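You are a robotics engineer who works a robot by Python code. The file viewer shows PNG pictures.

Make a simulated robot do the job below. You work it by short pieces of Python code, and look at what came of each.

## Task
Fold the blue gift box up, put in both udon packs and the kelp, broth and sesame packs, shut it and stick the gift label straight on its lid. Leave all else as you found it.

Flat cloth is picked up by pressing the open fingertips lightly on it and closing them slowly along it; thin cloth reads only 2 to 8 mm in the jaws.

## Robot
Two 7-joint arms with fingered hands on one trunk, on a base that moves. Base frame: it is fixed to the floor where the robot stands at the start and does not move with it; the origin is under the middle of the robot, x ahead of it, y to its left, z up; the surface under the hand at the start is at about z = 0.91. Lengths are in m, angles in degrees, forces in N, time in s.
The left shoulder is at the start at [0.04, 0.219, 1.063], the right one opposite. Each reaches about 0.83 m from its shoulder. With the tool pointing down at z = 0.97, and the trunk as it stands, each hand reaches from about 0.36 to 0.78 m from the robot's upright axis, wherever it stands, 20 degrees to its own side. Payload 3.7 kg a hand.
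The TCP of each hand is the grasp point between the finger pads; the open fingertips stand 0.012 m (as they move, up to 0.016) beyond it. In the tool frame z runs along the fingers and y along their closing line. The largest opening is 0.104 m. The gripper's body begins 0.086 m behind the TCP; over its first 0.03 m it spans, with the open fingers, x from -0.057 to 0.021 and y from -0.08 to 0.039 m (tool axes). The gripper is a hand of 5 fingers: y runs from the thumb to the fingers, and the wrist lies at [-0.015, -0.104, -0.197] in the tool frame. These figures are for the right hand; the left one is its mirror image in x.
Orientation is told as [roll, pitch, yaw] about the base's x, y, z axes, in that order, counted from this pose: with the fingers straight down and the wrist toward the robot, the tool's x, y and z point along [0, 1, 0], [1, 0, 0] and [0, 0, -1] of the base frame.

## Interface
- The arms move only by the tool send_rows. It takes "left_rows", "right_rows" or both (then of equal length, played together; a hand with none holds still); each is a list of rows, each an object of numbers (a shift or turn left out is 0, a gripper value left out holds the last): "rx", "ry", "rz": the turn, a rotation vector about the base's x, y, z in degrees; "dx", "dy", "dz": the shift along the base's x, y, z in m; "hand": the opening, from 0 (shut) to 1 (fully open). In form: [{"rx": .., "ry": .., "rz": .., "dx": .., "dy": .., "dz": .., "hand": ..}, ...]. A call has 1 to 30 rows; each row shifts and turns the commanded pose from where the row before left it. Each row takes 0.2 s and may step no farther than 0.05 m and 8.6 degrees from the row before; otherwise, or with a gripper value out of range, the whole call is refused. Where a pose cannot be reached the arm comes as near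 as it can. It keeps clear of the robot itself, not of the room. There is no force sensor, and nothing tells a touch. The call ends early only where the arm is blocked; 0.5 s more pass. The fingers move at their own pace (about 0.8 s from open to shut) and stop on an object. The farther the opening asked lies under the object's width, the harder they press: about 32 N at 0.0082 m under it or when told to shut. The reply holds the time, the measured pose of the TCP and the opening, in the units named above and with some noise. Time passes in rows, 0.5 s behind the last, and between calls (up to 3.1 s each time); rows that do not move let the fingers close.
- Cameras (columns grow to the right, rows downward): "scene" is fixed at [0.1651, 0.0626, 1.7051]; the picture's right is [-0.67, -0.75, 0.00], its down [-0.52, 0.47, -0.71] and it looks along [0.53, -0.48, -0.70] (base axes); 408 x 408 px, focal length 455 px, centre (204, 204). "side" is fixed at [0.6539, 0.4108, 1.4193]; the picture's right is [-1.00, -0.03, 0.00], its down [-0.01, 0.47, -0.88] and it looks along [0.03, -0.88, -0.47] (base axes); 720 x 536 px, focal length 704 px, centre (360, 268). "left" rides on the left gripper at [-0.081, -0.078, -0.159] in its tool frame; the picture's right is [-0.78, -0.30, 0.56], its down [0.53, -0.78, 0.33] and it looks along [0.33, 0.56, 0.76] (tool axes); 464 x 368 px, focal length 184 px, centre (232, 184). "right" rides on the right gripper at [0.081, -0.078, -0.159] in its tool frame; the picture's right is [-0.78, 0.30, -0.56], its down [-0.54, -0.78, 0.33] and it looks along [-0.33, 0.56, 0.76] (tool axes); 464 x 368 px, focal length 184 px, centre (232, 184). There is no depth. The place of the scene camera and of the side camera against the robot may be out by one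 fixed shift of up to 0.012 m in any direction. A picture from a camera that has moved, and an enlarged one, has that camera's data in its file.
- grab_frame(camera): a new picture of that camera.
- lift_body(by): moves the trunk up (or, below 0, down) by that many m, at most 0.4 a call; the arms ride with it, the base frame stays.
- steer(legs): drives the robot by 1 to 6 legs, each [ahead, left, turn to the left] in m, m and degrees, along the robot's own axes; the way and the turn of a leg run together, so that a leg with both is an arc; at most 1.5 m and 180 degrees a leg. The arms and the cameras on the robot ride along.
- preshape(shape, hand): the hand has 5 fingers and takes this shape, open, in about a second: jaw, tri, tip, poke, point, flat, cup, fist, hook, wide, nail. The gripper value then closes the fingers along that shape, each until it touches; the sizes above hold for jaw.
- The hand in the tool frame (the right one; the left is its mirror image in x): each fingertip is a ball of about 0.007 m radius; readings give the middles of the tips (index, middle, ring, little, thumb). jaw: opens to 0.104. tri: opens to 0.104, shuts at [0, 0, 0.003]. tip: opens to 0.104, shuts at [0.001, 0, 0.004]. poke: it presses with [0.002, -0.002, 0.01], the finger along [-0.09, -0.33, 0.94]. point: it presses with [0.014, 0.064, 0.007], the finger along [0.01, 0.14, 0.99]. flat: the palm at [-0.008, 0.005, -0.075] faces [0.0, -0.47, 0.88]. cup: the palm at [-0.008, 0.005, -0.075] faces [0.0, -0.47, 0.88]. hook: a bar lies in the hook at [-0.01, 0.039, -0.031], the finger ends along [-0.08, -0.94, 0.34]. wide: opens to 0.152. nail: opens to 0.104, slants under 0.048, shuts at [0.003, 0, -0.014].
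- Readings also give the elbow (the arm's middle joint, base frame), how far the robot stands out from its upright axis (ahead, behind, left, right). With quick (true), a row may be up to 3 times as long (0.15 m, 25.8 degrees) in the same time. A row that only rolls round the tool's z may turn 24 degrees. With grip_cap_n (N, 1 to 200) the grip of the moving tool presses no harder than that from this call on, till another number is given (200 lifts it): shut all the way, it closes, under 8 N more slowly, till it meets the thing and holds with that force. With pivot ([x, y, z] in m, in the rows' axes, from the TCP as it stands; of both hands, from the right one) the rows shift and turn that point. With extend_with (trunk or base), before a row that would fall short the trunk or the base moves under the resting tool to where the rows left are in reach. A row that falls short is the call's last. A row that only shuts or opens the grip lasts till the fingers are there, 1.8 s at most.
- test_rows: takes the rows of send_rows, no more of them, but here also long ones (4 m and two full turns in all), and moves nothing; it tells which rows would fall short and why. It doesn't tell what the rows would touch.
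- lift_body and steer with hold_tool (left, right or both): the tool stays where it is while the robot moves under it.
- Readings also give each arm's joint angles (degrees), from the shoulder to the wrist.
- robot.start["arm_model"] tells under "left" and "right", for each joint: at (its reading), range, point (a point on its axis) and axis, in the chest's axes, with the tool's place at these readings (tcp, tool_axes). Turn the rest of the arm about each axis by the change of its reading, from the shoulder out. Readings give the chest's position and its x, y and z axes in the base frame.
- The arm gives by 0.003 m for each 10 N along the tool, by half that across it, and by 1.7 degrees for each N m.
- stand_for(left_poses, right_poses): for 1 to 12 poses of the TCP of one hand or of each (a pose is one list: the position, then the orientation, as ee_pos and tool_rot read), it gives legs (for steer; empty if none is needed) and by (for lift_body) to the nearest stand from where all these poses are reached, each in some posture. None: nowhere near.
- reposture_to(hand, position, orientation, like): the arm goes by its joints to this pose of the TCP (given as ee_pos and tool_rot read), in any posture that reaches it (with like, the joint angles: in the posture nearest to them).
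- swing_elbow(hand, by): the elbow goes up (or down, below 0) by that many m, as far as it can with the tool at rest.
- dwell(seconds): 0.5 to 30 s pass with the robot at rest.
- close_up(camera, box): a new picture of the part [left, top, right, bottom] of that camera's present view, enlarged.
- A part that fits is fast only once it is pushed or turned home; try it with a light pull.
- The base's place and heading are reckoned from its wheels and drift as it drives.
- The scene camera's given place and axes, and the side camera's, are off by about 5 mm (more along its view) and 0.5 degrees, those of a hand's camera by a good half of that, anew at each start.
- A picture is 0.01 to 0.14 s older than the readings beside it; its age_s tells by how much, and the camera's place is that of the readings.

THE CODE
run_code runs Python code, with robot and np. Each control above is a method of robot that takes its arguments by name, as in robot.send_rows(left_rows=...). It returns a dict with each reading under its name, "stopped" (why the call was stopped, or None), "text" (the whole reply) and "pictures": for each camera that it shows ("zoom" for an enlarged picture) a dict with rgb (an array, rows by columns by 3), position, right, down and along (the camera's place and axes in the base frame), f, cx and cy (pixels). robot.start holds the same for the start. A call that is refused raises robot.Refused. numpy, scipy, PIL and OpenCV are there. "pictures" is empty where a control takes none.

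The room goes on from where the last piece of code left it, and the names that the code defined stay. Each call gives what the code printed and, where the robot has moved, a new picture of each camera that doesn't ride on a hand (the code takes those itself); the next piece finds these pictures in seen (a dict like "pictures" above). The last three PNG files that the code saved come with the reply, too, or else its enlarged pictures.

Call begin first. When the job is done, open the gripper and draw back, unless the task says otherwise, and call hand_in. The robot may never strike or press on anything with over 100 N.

Request:
begin()

```text
The code runs in /workdir/runs/start0.
t: 0.0
left_ee_pos: [0.5324, 0.0137, 1.1541]
left_tool_rot: [0.1, 0.1, 0.0]
left_gripper_width: 0.1036
left_shape: jaw
left_fingertips: [[-0.0058, 0.0566, 0.0028], [0.0107, 0.0598, 0.0036], [0.0281, 0.0602, -0.0011], [0.0433, 0.0569, -0.0195], [0.0001, -0.0591, 0.001]]
left_joint angles: [117.3, 11.6, -73.9, 71.8, -103.7, 100.2, -122.3]
left_elbow: [0.3186, 0.2637, 1.2121]
right_ee_pos: [0.4226, -0.344, 1.0959]
right_tool_rot: [-0.1, 0.0, 0.0]
right_gripper_width: 0.1039
right_shape: jaw
right_fingertips: [[0.0066, 0.0581, 0.0028], [-0.0108, 0.0588, 0.0047], [-0.0275, 0.0599, 0.0], [-0.043, 0.0565, -0.019], [0.0007, -0.0583, 0.0018]]
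right_joint angles: [82.5, 60.6, -28.6, 109.2, 76.2, -115.3, 34.1]
right_elbow: [0.2074, -0.4905, 1.0571]
trunk travel left (down, up): [-0.3, 0.171]
robot x, y, heading: [0.0026, -0.0003, 0.0]
stands out: [0.608, 0.398, 0.336, 0.57]
chest position: [0.0011, -0.0014, 1.0611]
chest axes: [[1.0, 0.0, -0.0017], [0.0, 1.0, 0.0016], [0.0017, -0.0016, 1.0]]
at 0 s; pictures: scene, side
```

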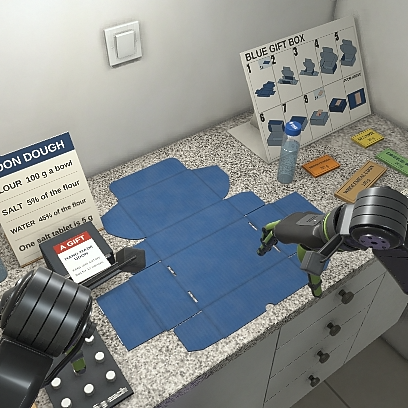

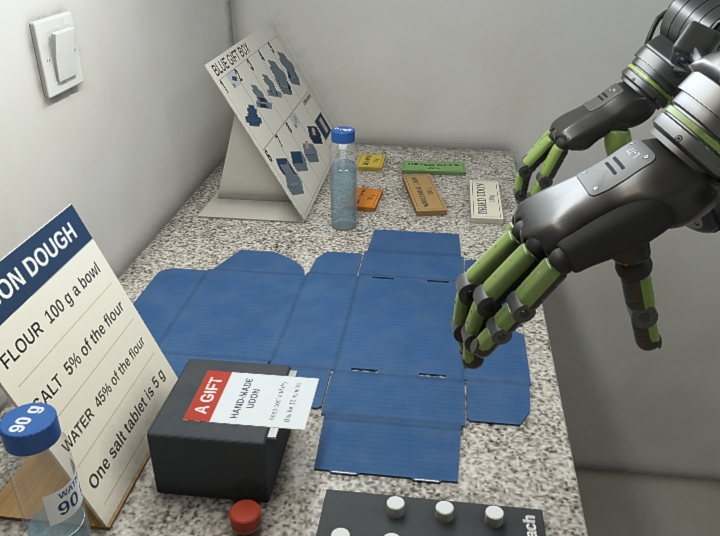

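```python
from PIL import Image
import json
def save(p,name):
    Image.fromarray(np.asarray(p['rgb']).astype(np.uint8)).save(name)
r=robot.close_up(camera='scene',box=[235,10,385,170]); save(r['pictures']['zoom'],'a.png')
print(r['text'])
r=robot.close_up(camera='side',box=[190,20,370,230]); save(r['pictures']['zoom'],'b.png')
r=robot.close_up(camera='scene',box=[70,140,330,380]); save(r['pictures']['zoom'],'c.png')
print(robot.start.keys())
print(robot.start['arm_model'])
```

```text
2.55 times; it has an f, cx and cy of its own
dict_keys(['stopped', 'text', 't', 'left_ee_pos', 'left_tool_rot', 'left_gripper_width', 'left_shape', 'left_fingertips', 'left_joint angles', 'left_elbow', 'right_ee_pos', 'right_tool_rot', 'right_gripper_width', 'right_shape', 'right_fingertips', 'right_joint angles', 'right_elbow', 'trunk travel left (down, up)', 'robot x, y, heading', 'stands out', 'chest position', 'chest axes', 'pictures', 'arm_model'])
{'left': {'at': [117.28, 11.58, -73.88, 71.81, -103.67, 100.17, -122.33], 'range': [[-66.0, 170.0], [-23.0, 147.0], [-147.0, 147.0], [2.0, 144.0], [-164.0, 164.0], [-115.0, 115.0], [-172.0, 172.0]], 'point': [[0.0382, 0.1523, 0.0004], [0.0382, 0.2208, 0.0003], [0.121, 0.24, 0.0431], [0.315, 0.2659, 0.1498], [0.3606, 0.1978, 0.1994], [0.4229, 0.0324, 0.2911], [0.4561, 0.0323, 0.2473]], 'axis': [[0.0, -1.0, 0.0016], [-0.4599, 0.0014, 0.888], [-0.8699, -0.2015, -0.4502], [0.4913, -0.2733, -0.827], [-0.313, 0.8307, -0.4604], [0.6737, 0.5359, 0.5089], [-0.6037, 0.0018, 0.7972]], 'slides': [False, False, False, False, False, False, False], 'tcp': [0.5278, 0.017, 0.0941], 'tool_axes': [[0.0001, 1.0, -0.0022], [1.0, -0.0001, 0.0024], [0.0024, -0.0022, -1.0]]}, 'right': {'at': [82.48, 60.64, -28.63, 109.19, 76.16, -115.3, 34.12], 'range': [[-66.0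, 170.0], [-23.0, 147.0], [-147.0, 147.0], [2.0, 144.0], [-164.0, 164.0], [-115.0, 115.0], [-172.0, 172.0]], 'point': [[0.0382, -0.1489, 0.0009], [0.0382, -0.2174, 0.001], [0.0844, -0.3004, -0.0049], [0.203, -0.4892, -0.0023], [0.2473, -0.4564, 0.076], [0.3147, -0.3549, 0.2335], [0.3479, -0.355, 0.1897]], 'axis': [[0.0, -1.0, 0.0016], [-0.1291, -0.0016, -0.9916], [0.4862, -0.8717, -0.0619], [-0.6967, -0.4294, 0.5746], [0.3384, 0.5096, 0.7911], [0.4475, -0.8267, 0.3411], [0.6038, -0.0022, -0.7972]], 'slides': [False, False, False, False, False, False, False], 'tcp': [0.4196, -0.3404, 0.0365], 'tool_axes': [[-0.0004, 1.0, -0.003], [1.0, 0.0004, 0.0024], [0.0024, -0.003, -1.0]]}}
at 0 s; pictures: a.png, b.png, c.png
```

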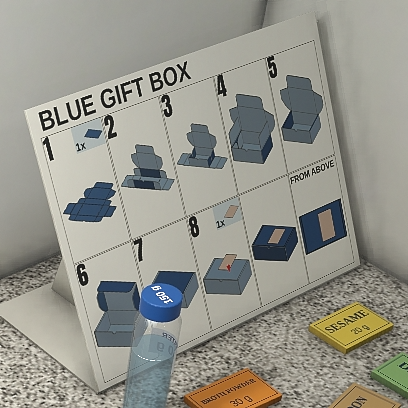

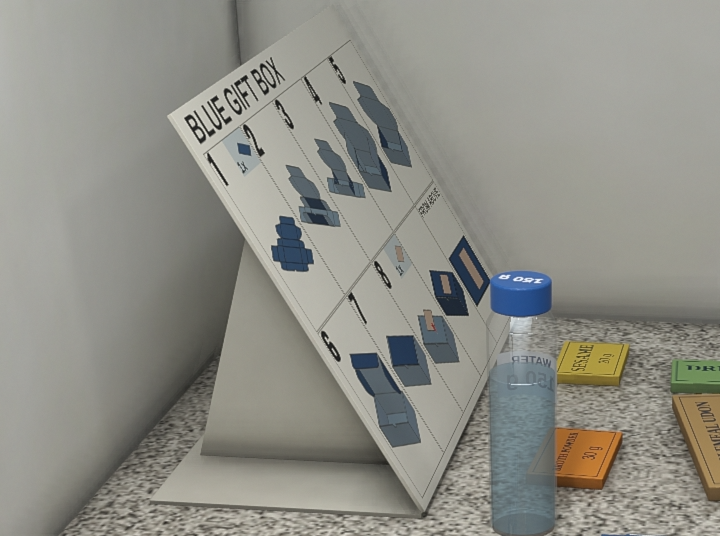

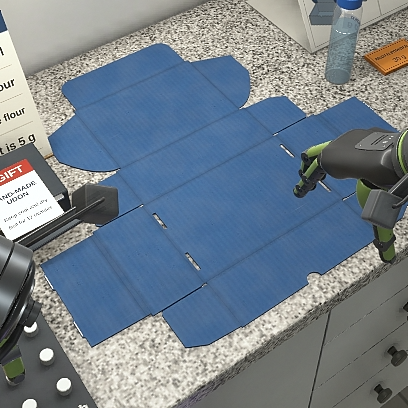

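```python
def big(p,name,k=2):
    im=Image.fromarray(np.asarray(p['rgb']).astype(np.uint8)); im=im.resize((im.width*k,im.height*k),Image.LANCZOS); im.save(name)
r=robot.close_up(camera='scene',box=[250,40,318,108]); big(r['pictures']['zoom'],'a.png')
r=robot.close_up(camera='scene',box=[300,20,368,88]); big(r['pictures']['zoom'],'b.png')
r=robot.close_up(camera='scene',box=[262,80,330,148]); big(r['pictures']['zoom'],'c.png')
```

```text
at 0 s; pictures: a.png, b.png, c.png
```

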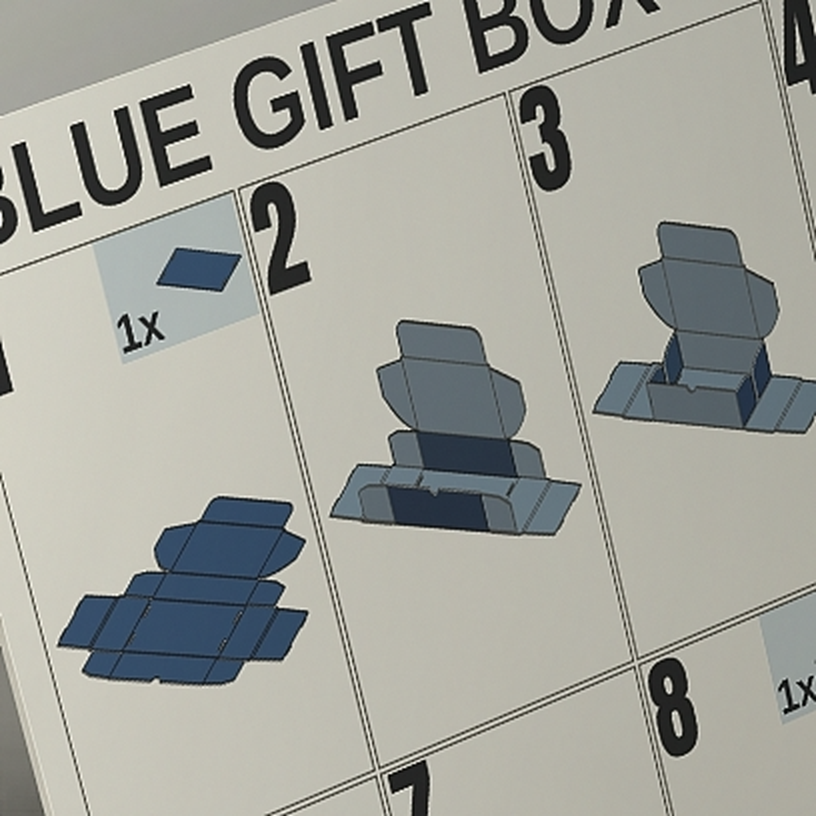

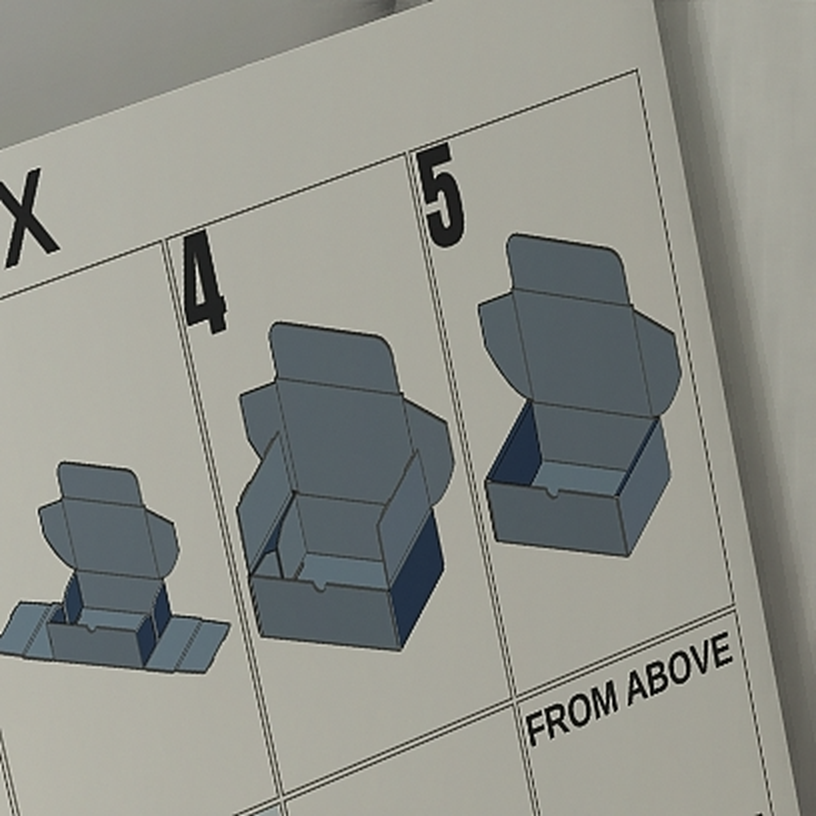

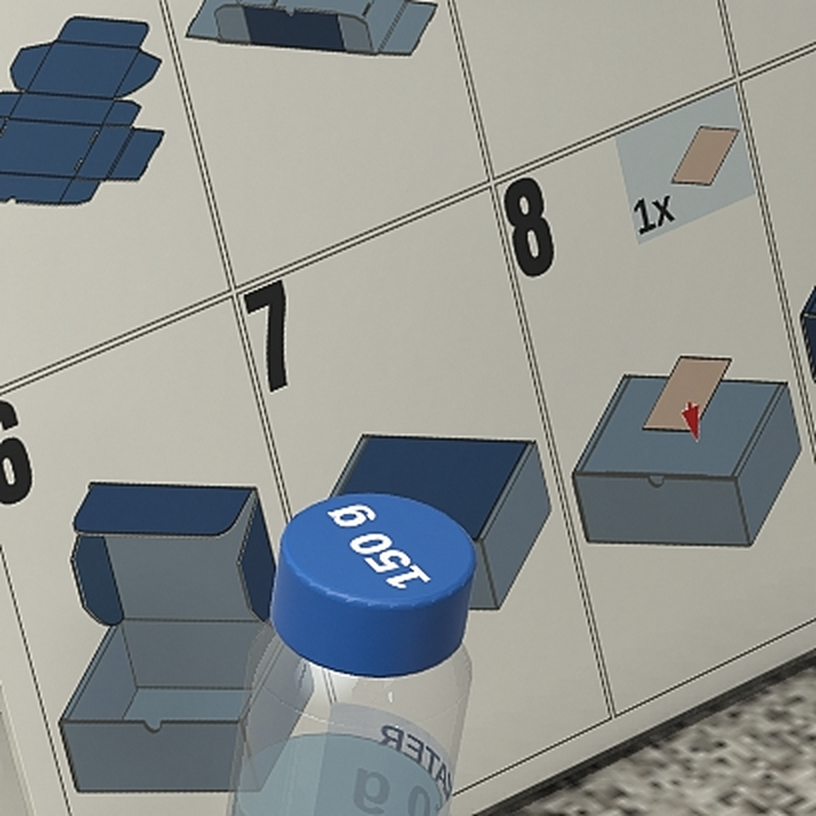

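```python
r=robot.close_up(camera='scene',box=[305,70,373,138]); big(r['pictures']['zoom'],'a.png')
r=robot.grab_frame(camera='left'); big(r['pictures']['left'],'b.png'); pl=r['pictures']['left']
r=robot.grab_frame(camera='right'); big(r['pictures']['right'],'c.png'); pr=r['pictures']['right']
print({k:v for k,v in pl.items() if k!='rgb'})
print({k:v for k,v in pr.items() if k!='rgb'})
for c in ['scene','side']: print({k:v for k,v in robot.start['pictures'][c].items() if k!='rgb'})
```

```text
{'position': array([ 0.453 , -0.0683,  1.3147]), 'right': array([-0.2965, -0.7756, -0.5571]), 'down': array([-0.7773,  0.5349, -0.3311]), 'along': array([ 0.5548,  0.3349, -0.7616]), 'f': 184.1, 'cx': 232.0, 'cy': 184.0, 'age_s': 0.106}
{'position': array([ 0.3463, -0.2629,  1.2552]), 'right': array([ 0.2969, -0.7764,  0.5559]), 'down': array([-0.7767, -0.5351, -0.3323]), 'along': array([ 0.5555, -0.3331, -0.7619]), 'f': 184.1, 'cx': 232.0, 'cy': 184.0, 'age_s': 0.113}
{'position': array([0.1651, 0.0626, 1.7051]), 'right': array([-0.6669, -0.7452,  0.    ]), 'down': array([-0.5228,  0.4678, -0.7127]), 'along': array([ 0.5311, -0.4752, -0.7015]), 'f': 454.8, 'cx': 204.0, 'cy': 204.0, 'age_s': 0.121}
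{'position': array([0.6539, 0.4108, 1.4193]), 'right': array([-0.9996, -0.0287,  0.    ]), 'down': array([-0.0135,  0.4706, -0.8822]), 'along': array([ 0.0253, -0.8819, -0.4708]), 'f': 704.1, 'cx': 360.0, 'cy': 268.0, 'age_s': 0.113}
at 0 s; pictures: a.png, b.png, c.png
```

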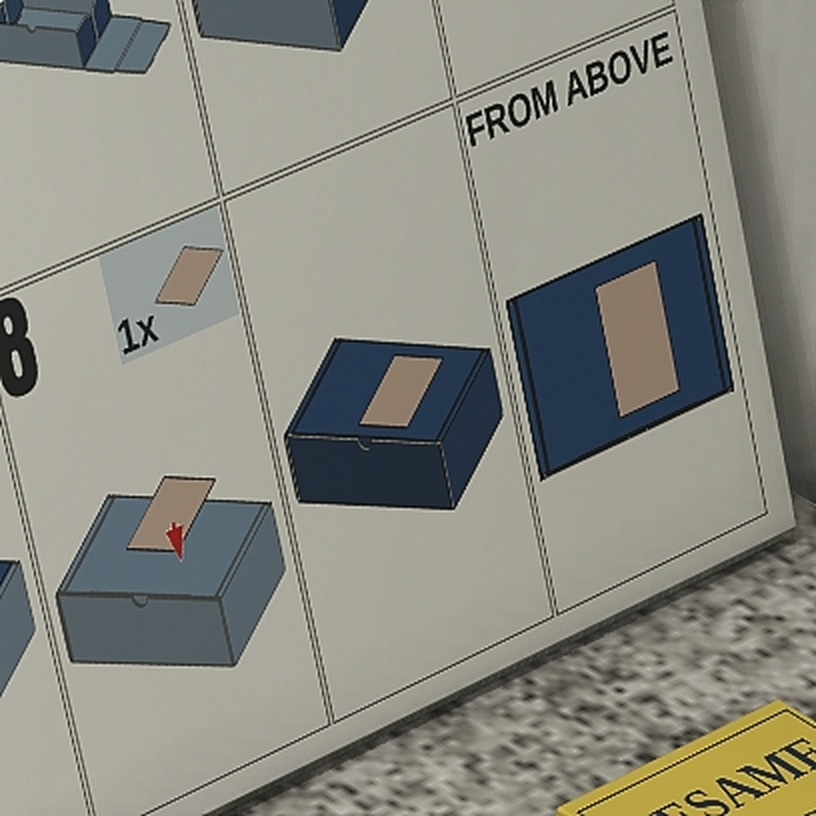

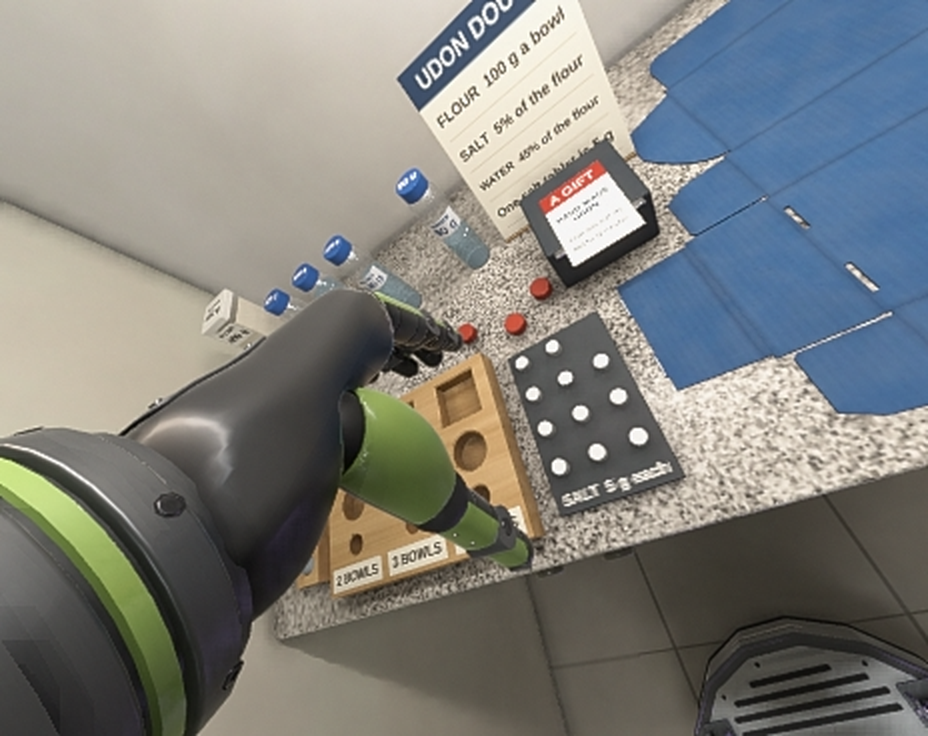

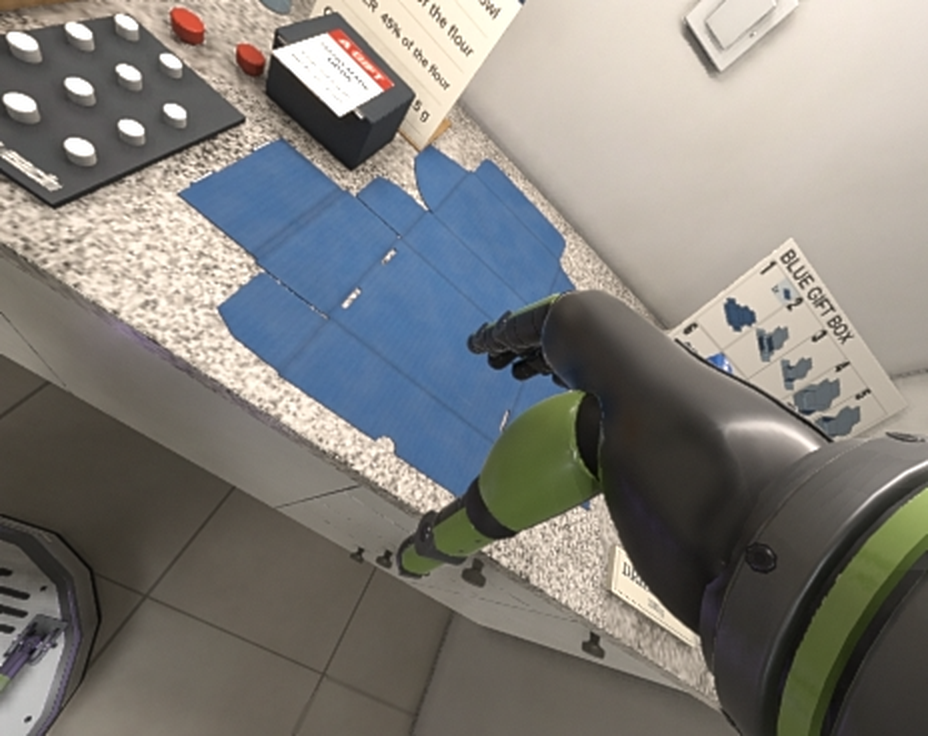

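```python
import cv2
from scipy.spatial.transform import Rotation as Rot
def proj(p,X):
    X=np.asarray(X,float); d=X-p['position']
    z=d@p['along']
    return np.stack([p['cx']+p['f']*(d@p['right'])/z, p['cy']+p['f']*(d@p['down'])/z],-1)
def ray(p,u,v):
    d=p['along']+p['right']*(u-p['cx'])/p['f']+p['down']*(v-p['cy'])/p['f']
    return d/np.linalg.norm(d)
def onz(p,u,v,z):
    d=ray(p,u,v); t=(z-p['position'][2])/d[2]; return p['position']+t*d
def tri(obs):
    A=np.zeros((3,3));b=np.zeros(3)
    for p,u,v in obs:
        d=ray(p,u,v);M=np.eye(3)-np.outer(d,d);A+=M;b+=M@p['position']
    X=np.linalg.solve(A,b)
    return X,[float(np.linalg.norm(np.cross(X-p['position'],ray(p,u,v)))) for p,u,v in obs]
def top(p,z,xr,yr,s=1400,grid=0.05):
    W=int((yr[1]-yr[0])*s);H=int((xr[1]-xr[0])*s)
    yy=yr[1]-(np.arange(W)+.5)/s; xx=xr[1]-(np.arange(H)+.5)/s
    Y,X=np.meshgrid(yy,xx)
    P=np.stack([X,Y,np.full_like(X,z)],-1)
    uv=proj(p,P).astype(np.float32)-0.5
    im=cv2.remap(np.asarray(p['rgb']).astype(np.uint8),uv[...,0],uv[...,1],cv2.INTER_CUBIC)
    im=np.ascontiguousarray(im)
    if grid:
        for x in np.arange(np.ceil(xr[0]/grid)*grid,xr[1],grid):
            r=int((xr[1]-x)*s); im[r:r+1,::4]=(255,0,0); cv2.putText(im,'%.2f'%x,(2,r-2),0,0.4,(255,255,0),1)
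        for y in np.arange(np.ceil(yr[0]/grid)*grid,yr[1],grid):
            c=int((yr[1]-y)*s); im[::4,c:c+1]=(255,0,0); cv2.putText(im,'%.2f'%y,(c+2,12),0,0.4,(255,255,0),1)
    return im
S0=robot.start['pictures']
Image.fromarray(top(S0['scene'],0.91,(0.3,1.0),(-0.65,0.15))).save('a.png')
Image.fromarray(top(S0['side'],0.91,(0.3,1.0),(-0.65,0.15))).save('b.png')
Image.fromarray(top(pr,0.91,(0.3,1.0),(-0.65,0.15))).save('c.png')
```

```text
at 0 s; pictures: a.png, b.png, c.png
```

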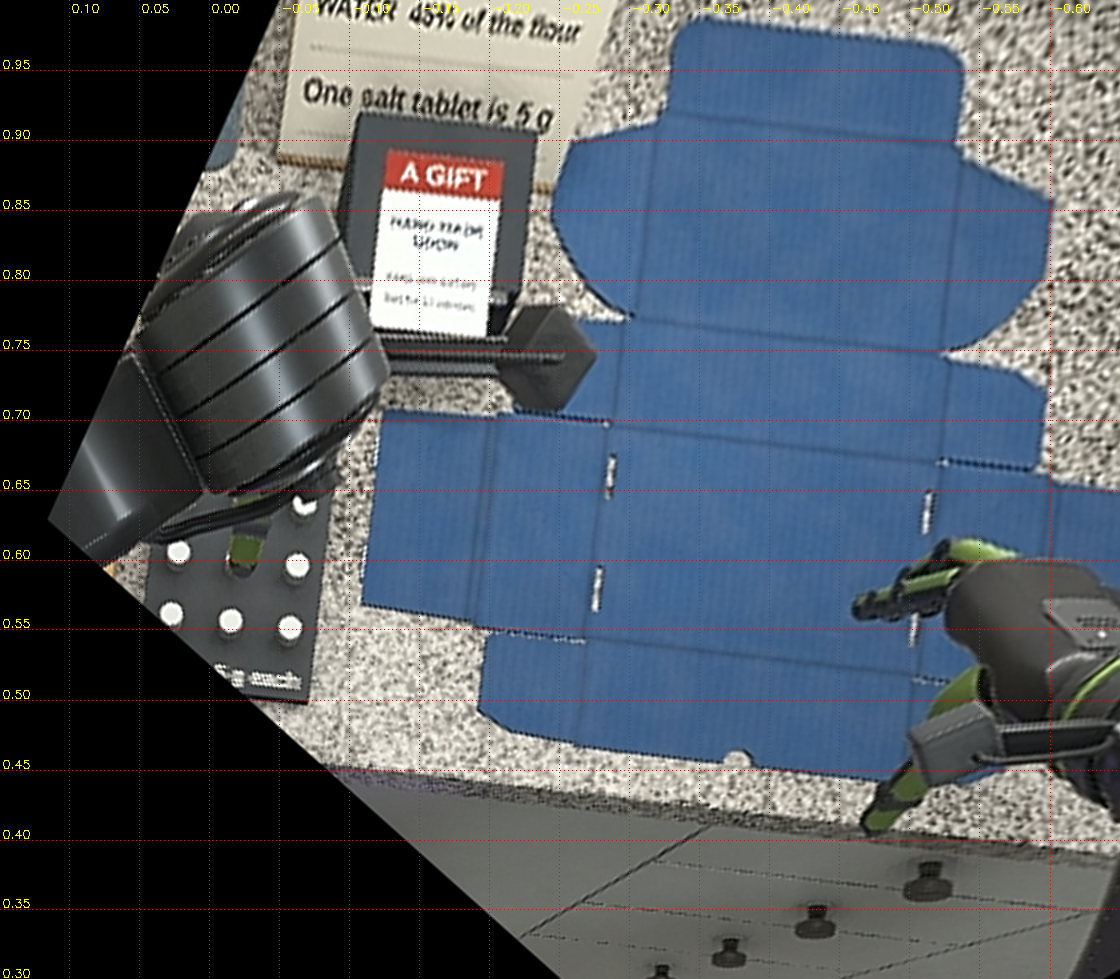

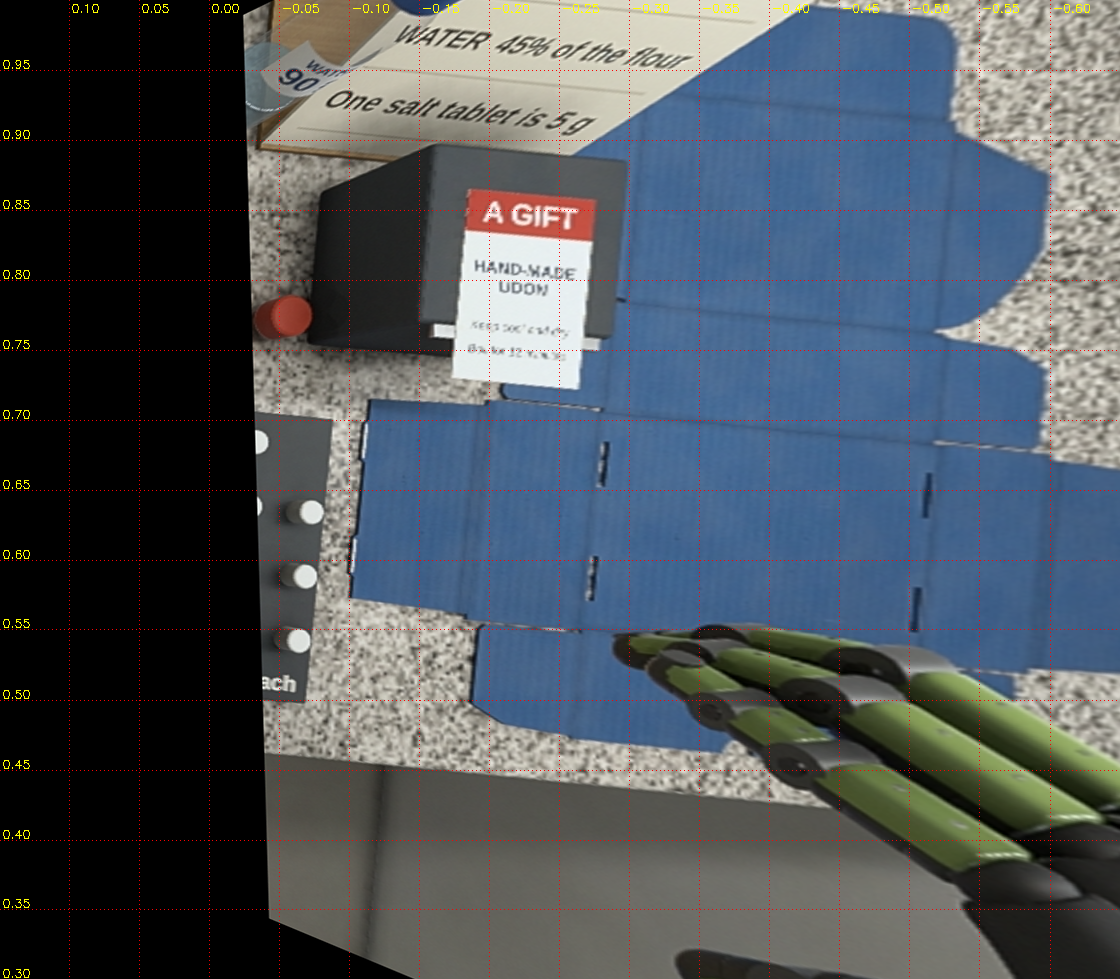

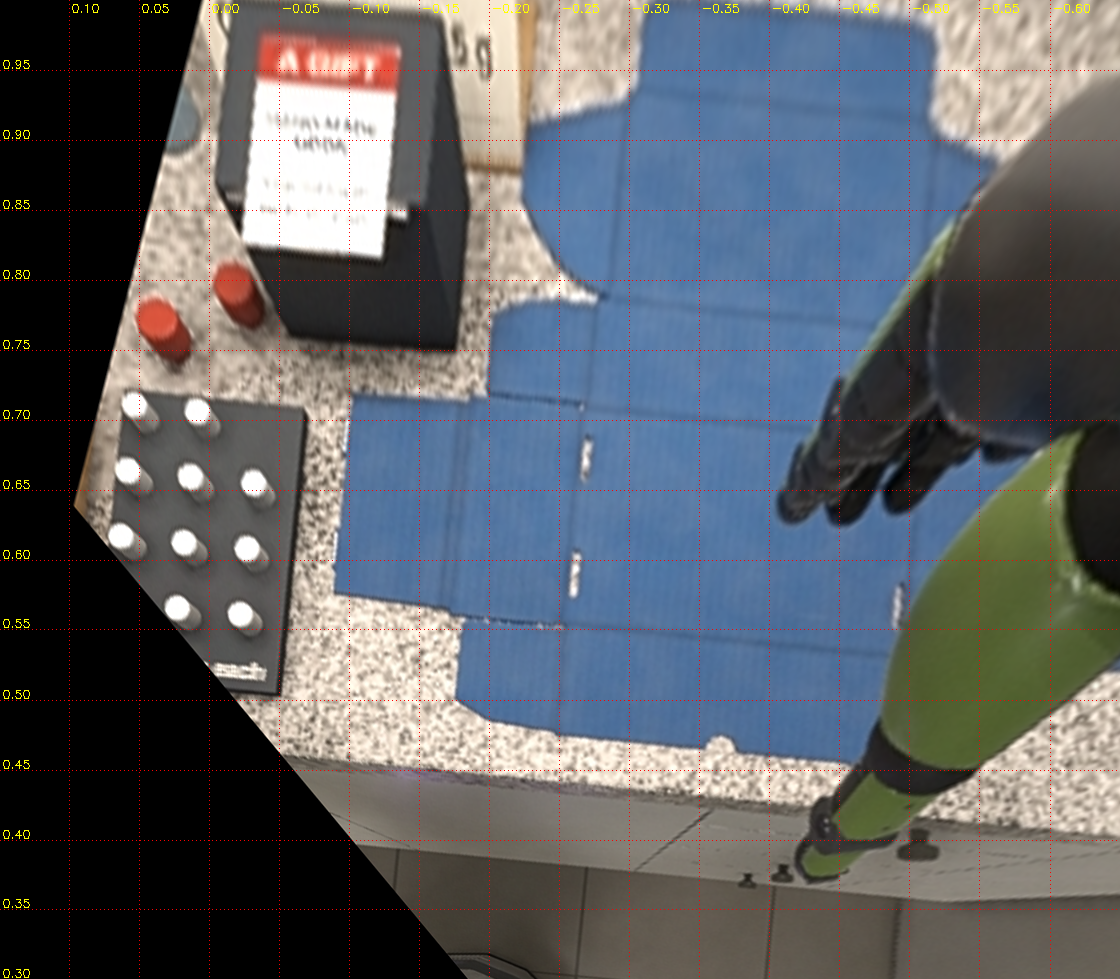

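```python
def zoom(cam,box,name=None,k=1):
    r=robot.close_up(camera=cam,box=[int(b) for b in box]); p=r['pictures']['zoom']
    if name: big(p,name,k)
    return p
zoom('side',[300,380,480,514],'a.png',2)
zoom('side',[420,330,560,434],'b.png',2)
zoom('side',[130,340,340,500],'c.png',2)
```

```text
at 0 s; pictures: a.png, b.png, c.png
```

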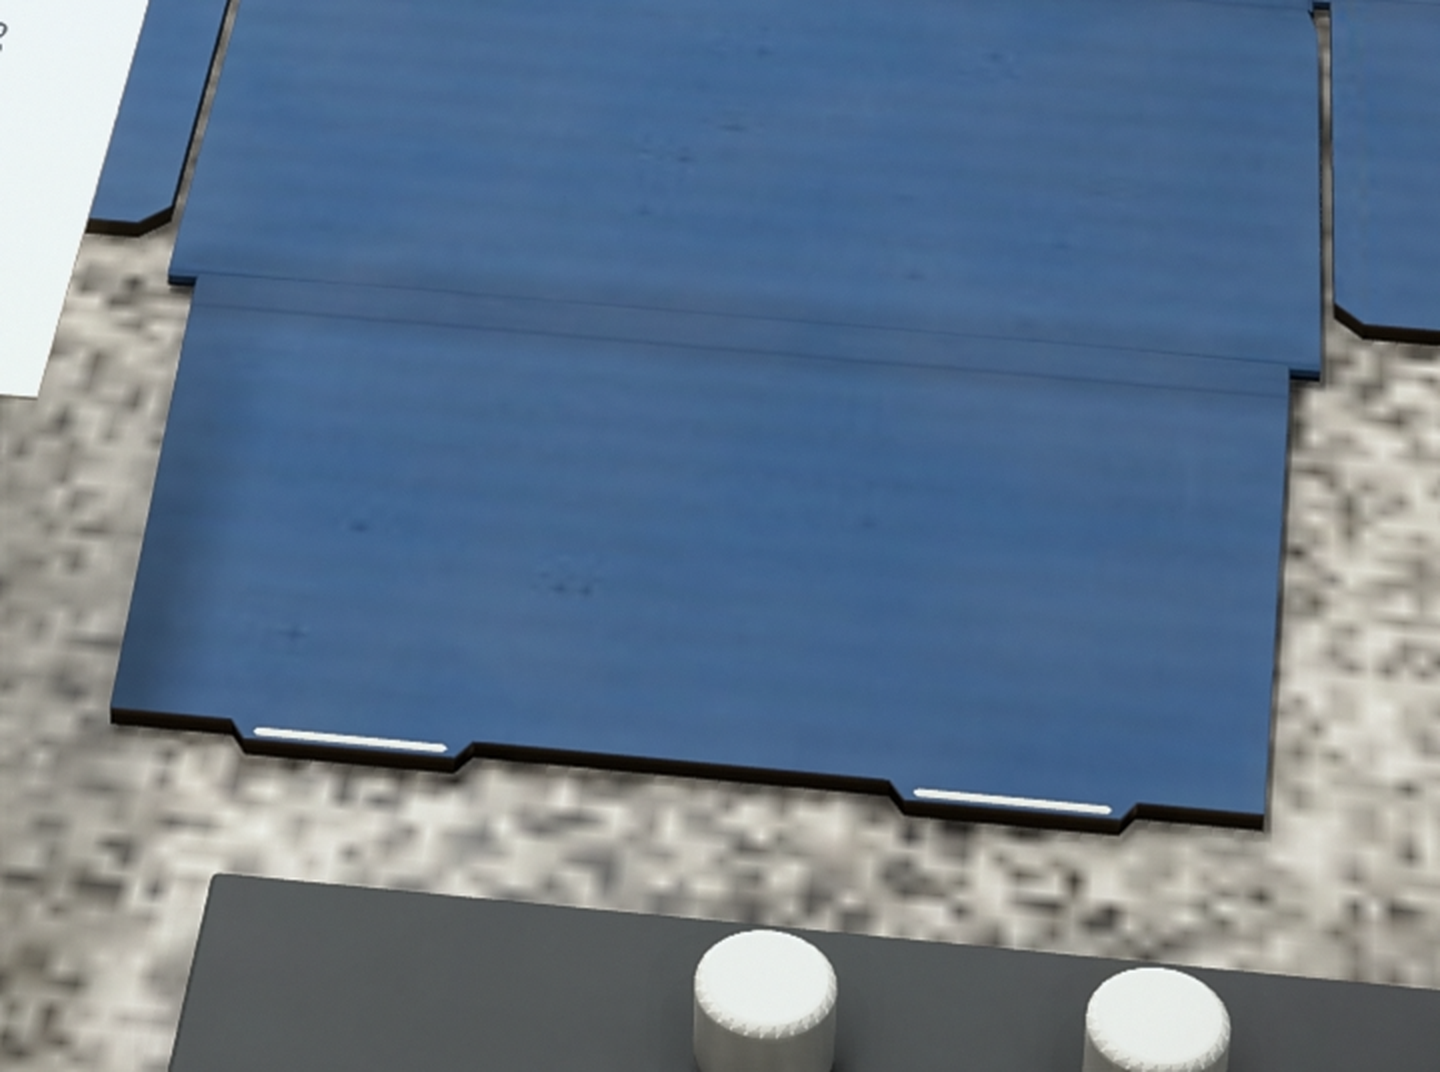

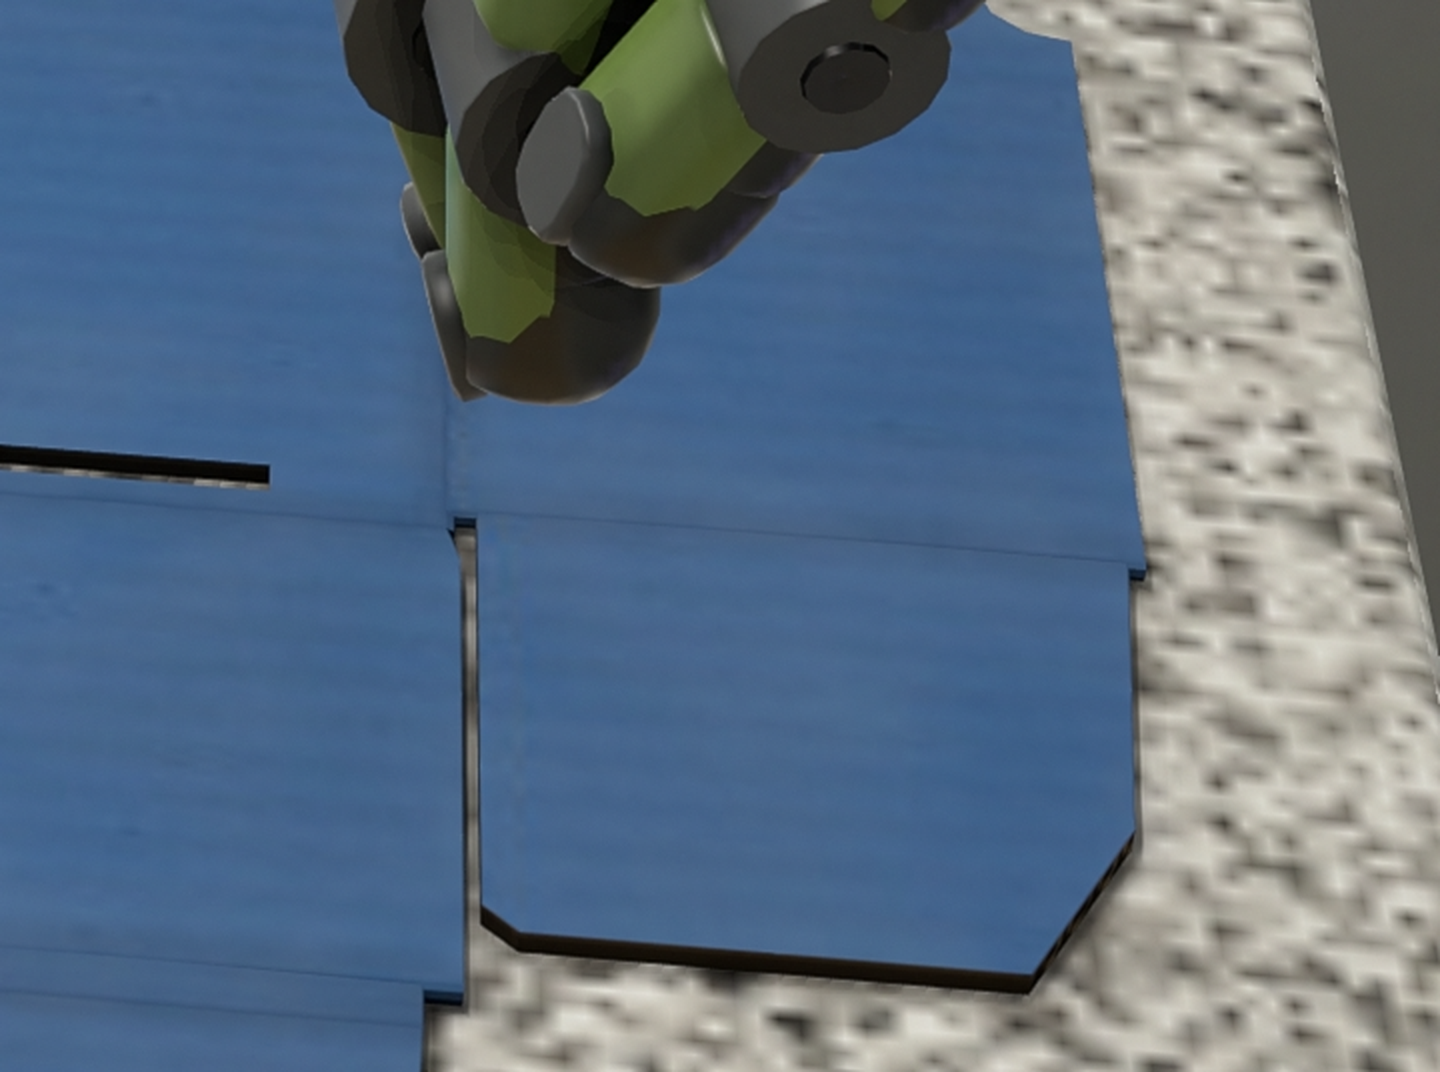

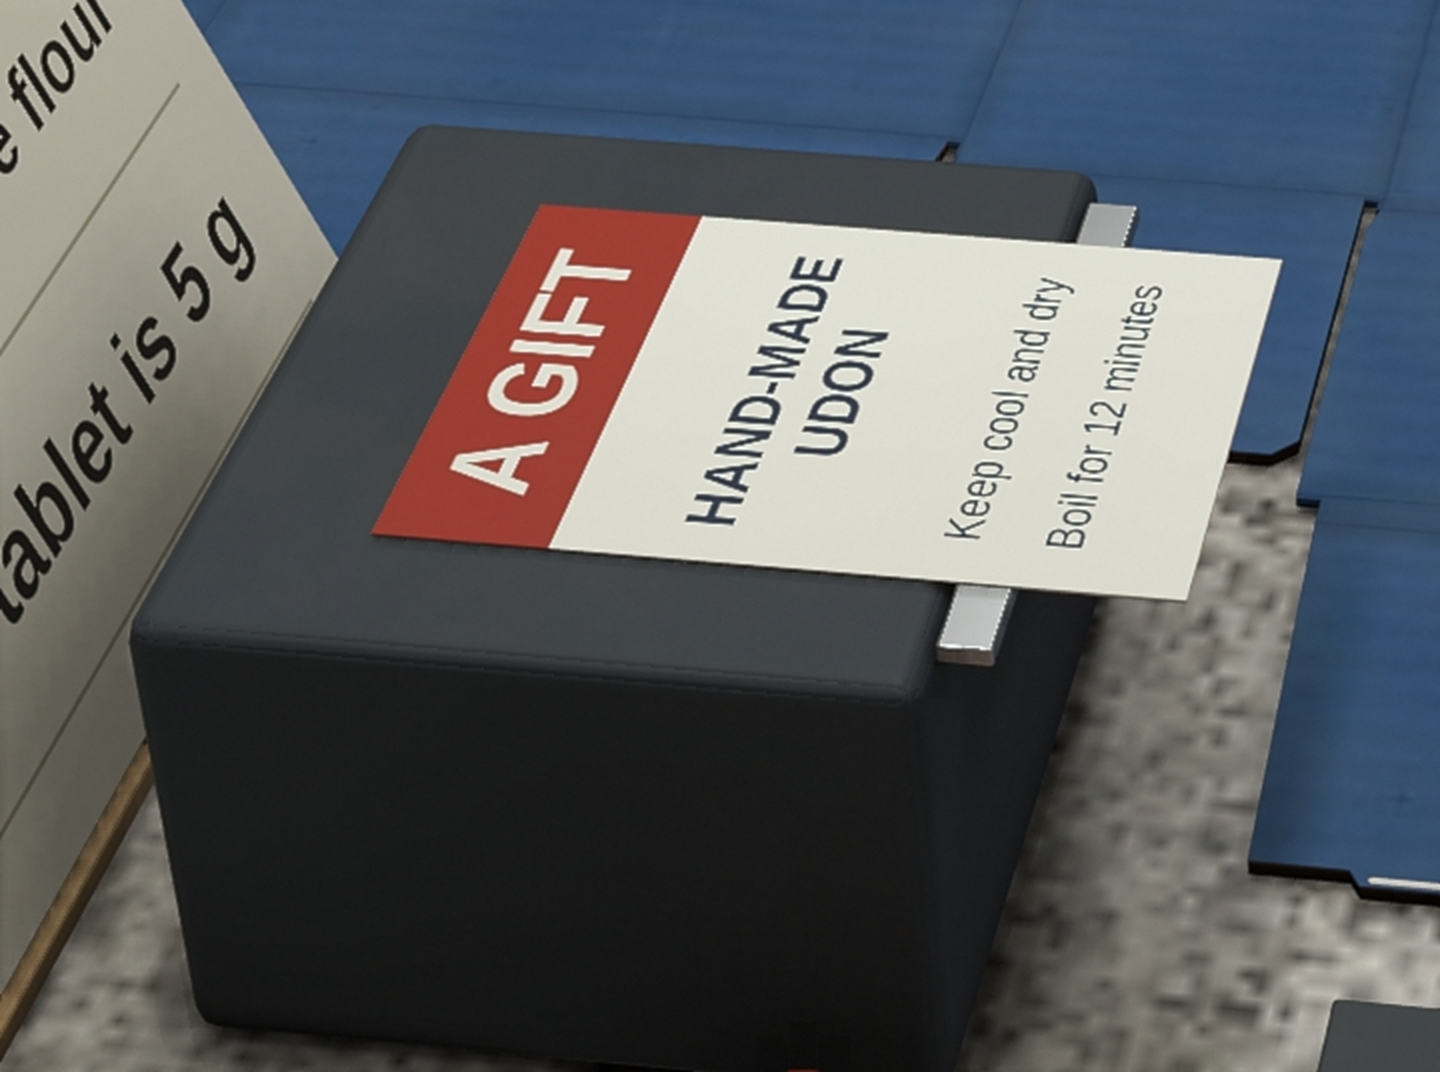

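```python
zoom('side',[130,220,330,370],'a.png',2)
zoom('side',[300,200,480,334],'b.png',2)
zoom('side',[330,110,530,260],'c.png',2)
```

```text
at 0 s; pictures: a.png, b.png, c.png
```

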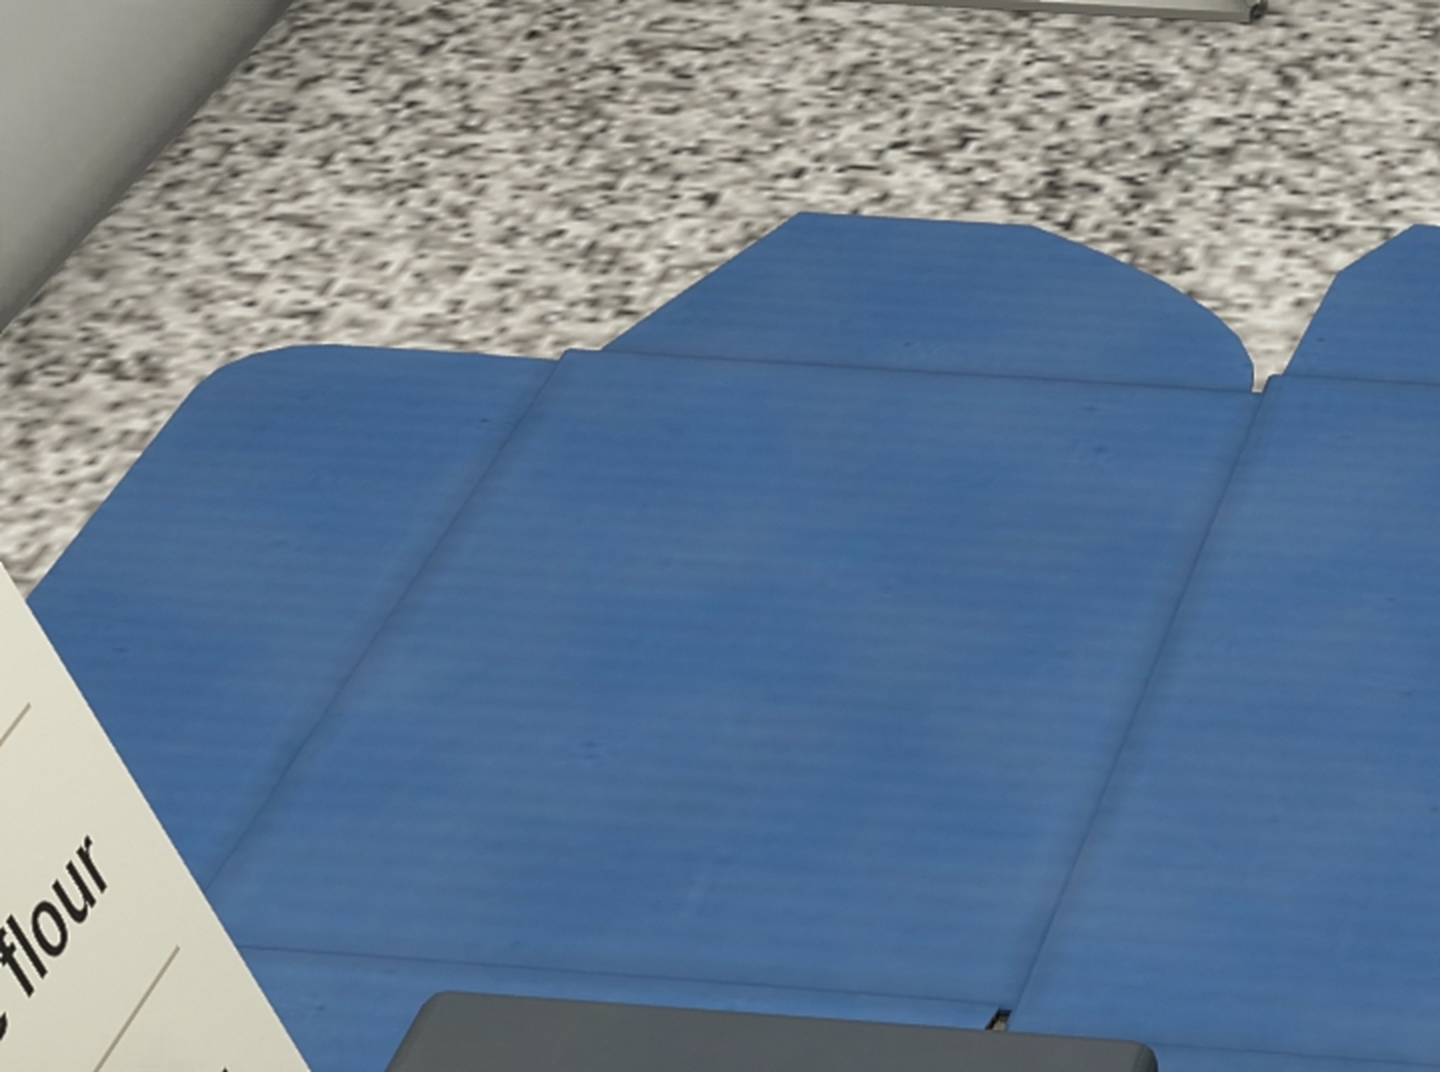

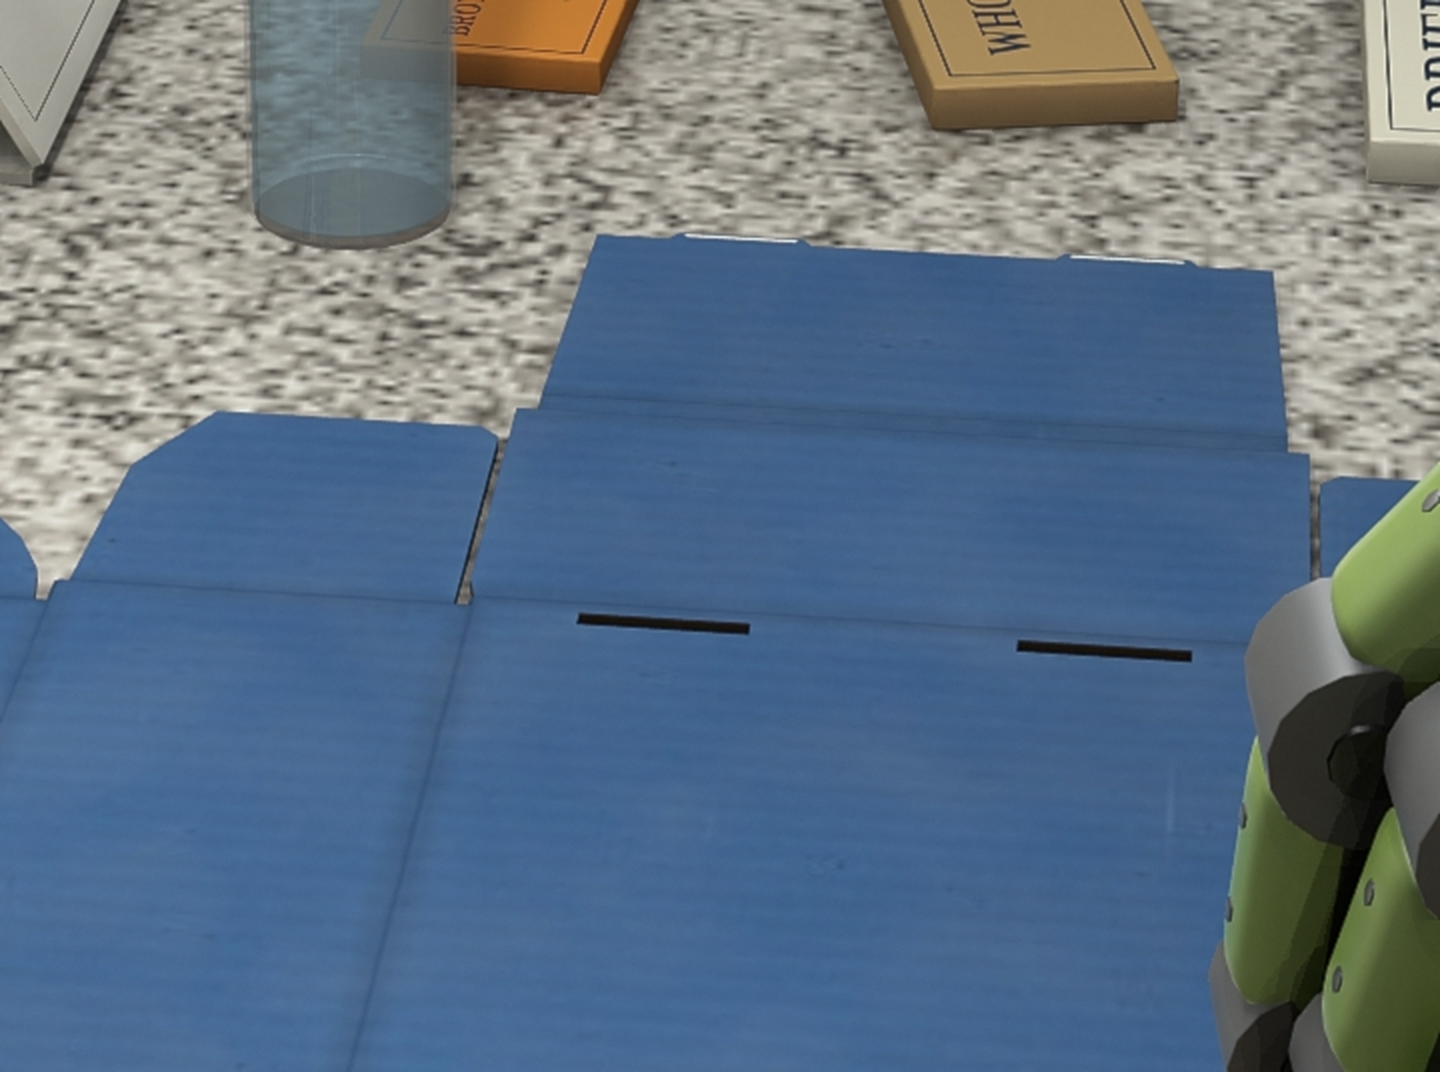

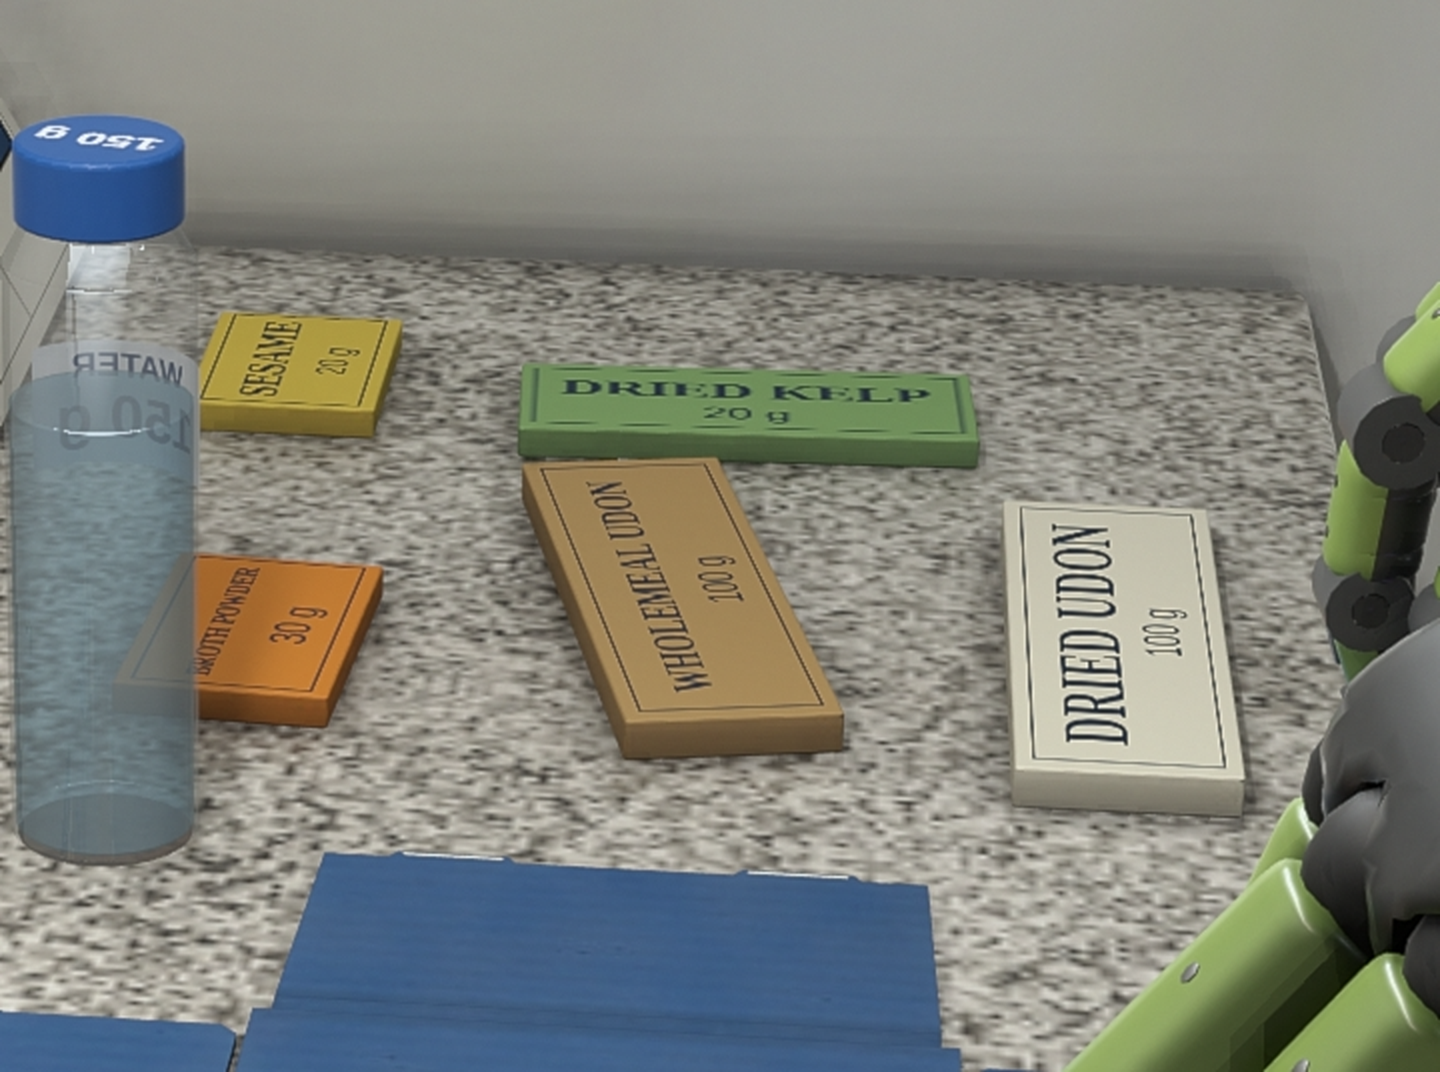

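```python
import time
a=top(S0['scene'],0.91,(0.25,1.05),(-1.35,-0.45),s=1000)
b=top(S0['side'],0.91,(0.25,1.05),(-1.35,-0.45),s=1000)
Image.fromarray(a).save('a.png');Image.fromarray(b).save('b.png')
Image.fromarray(top(pl,0.91,(0.25,1.1),(-0.5,0.6),s=900)).save('c.png')
```

```text
at 0 s; pictures: a.png, b.png, c.png
```

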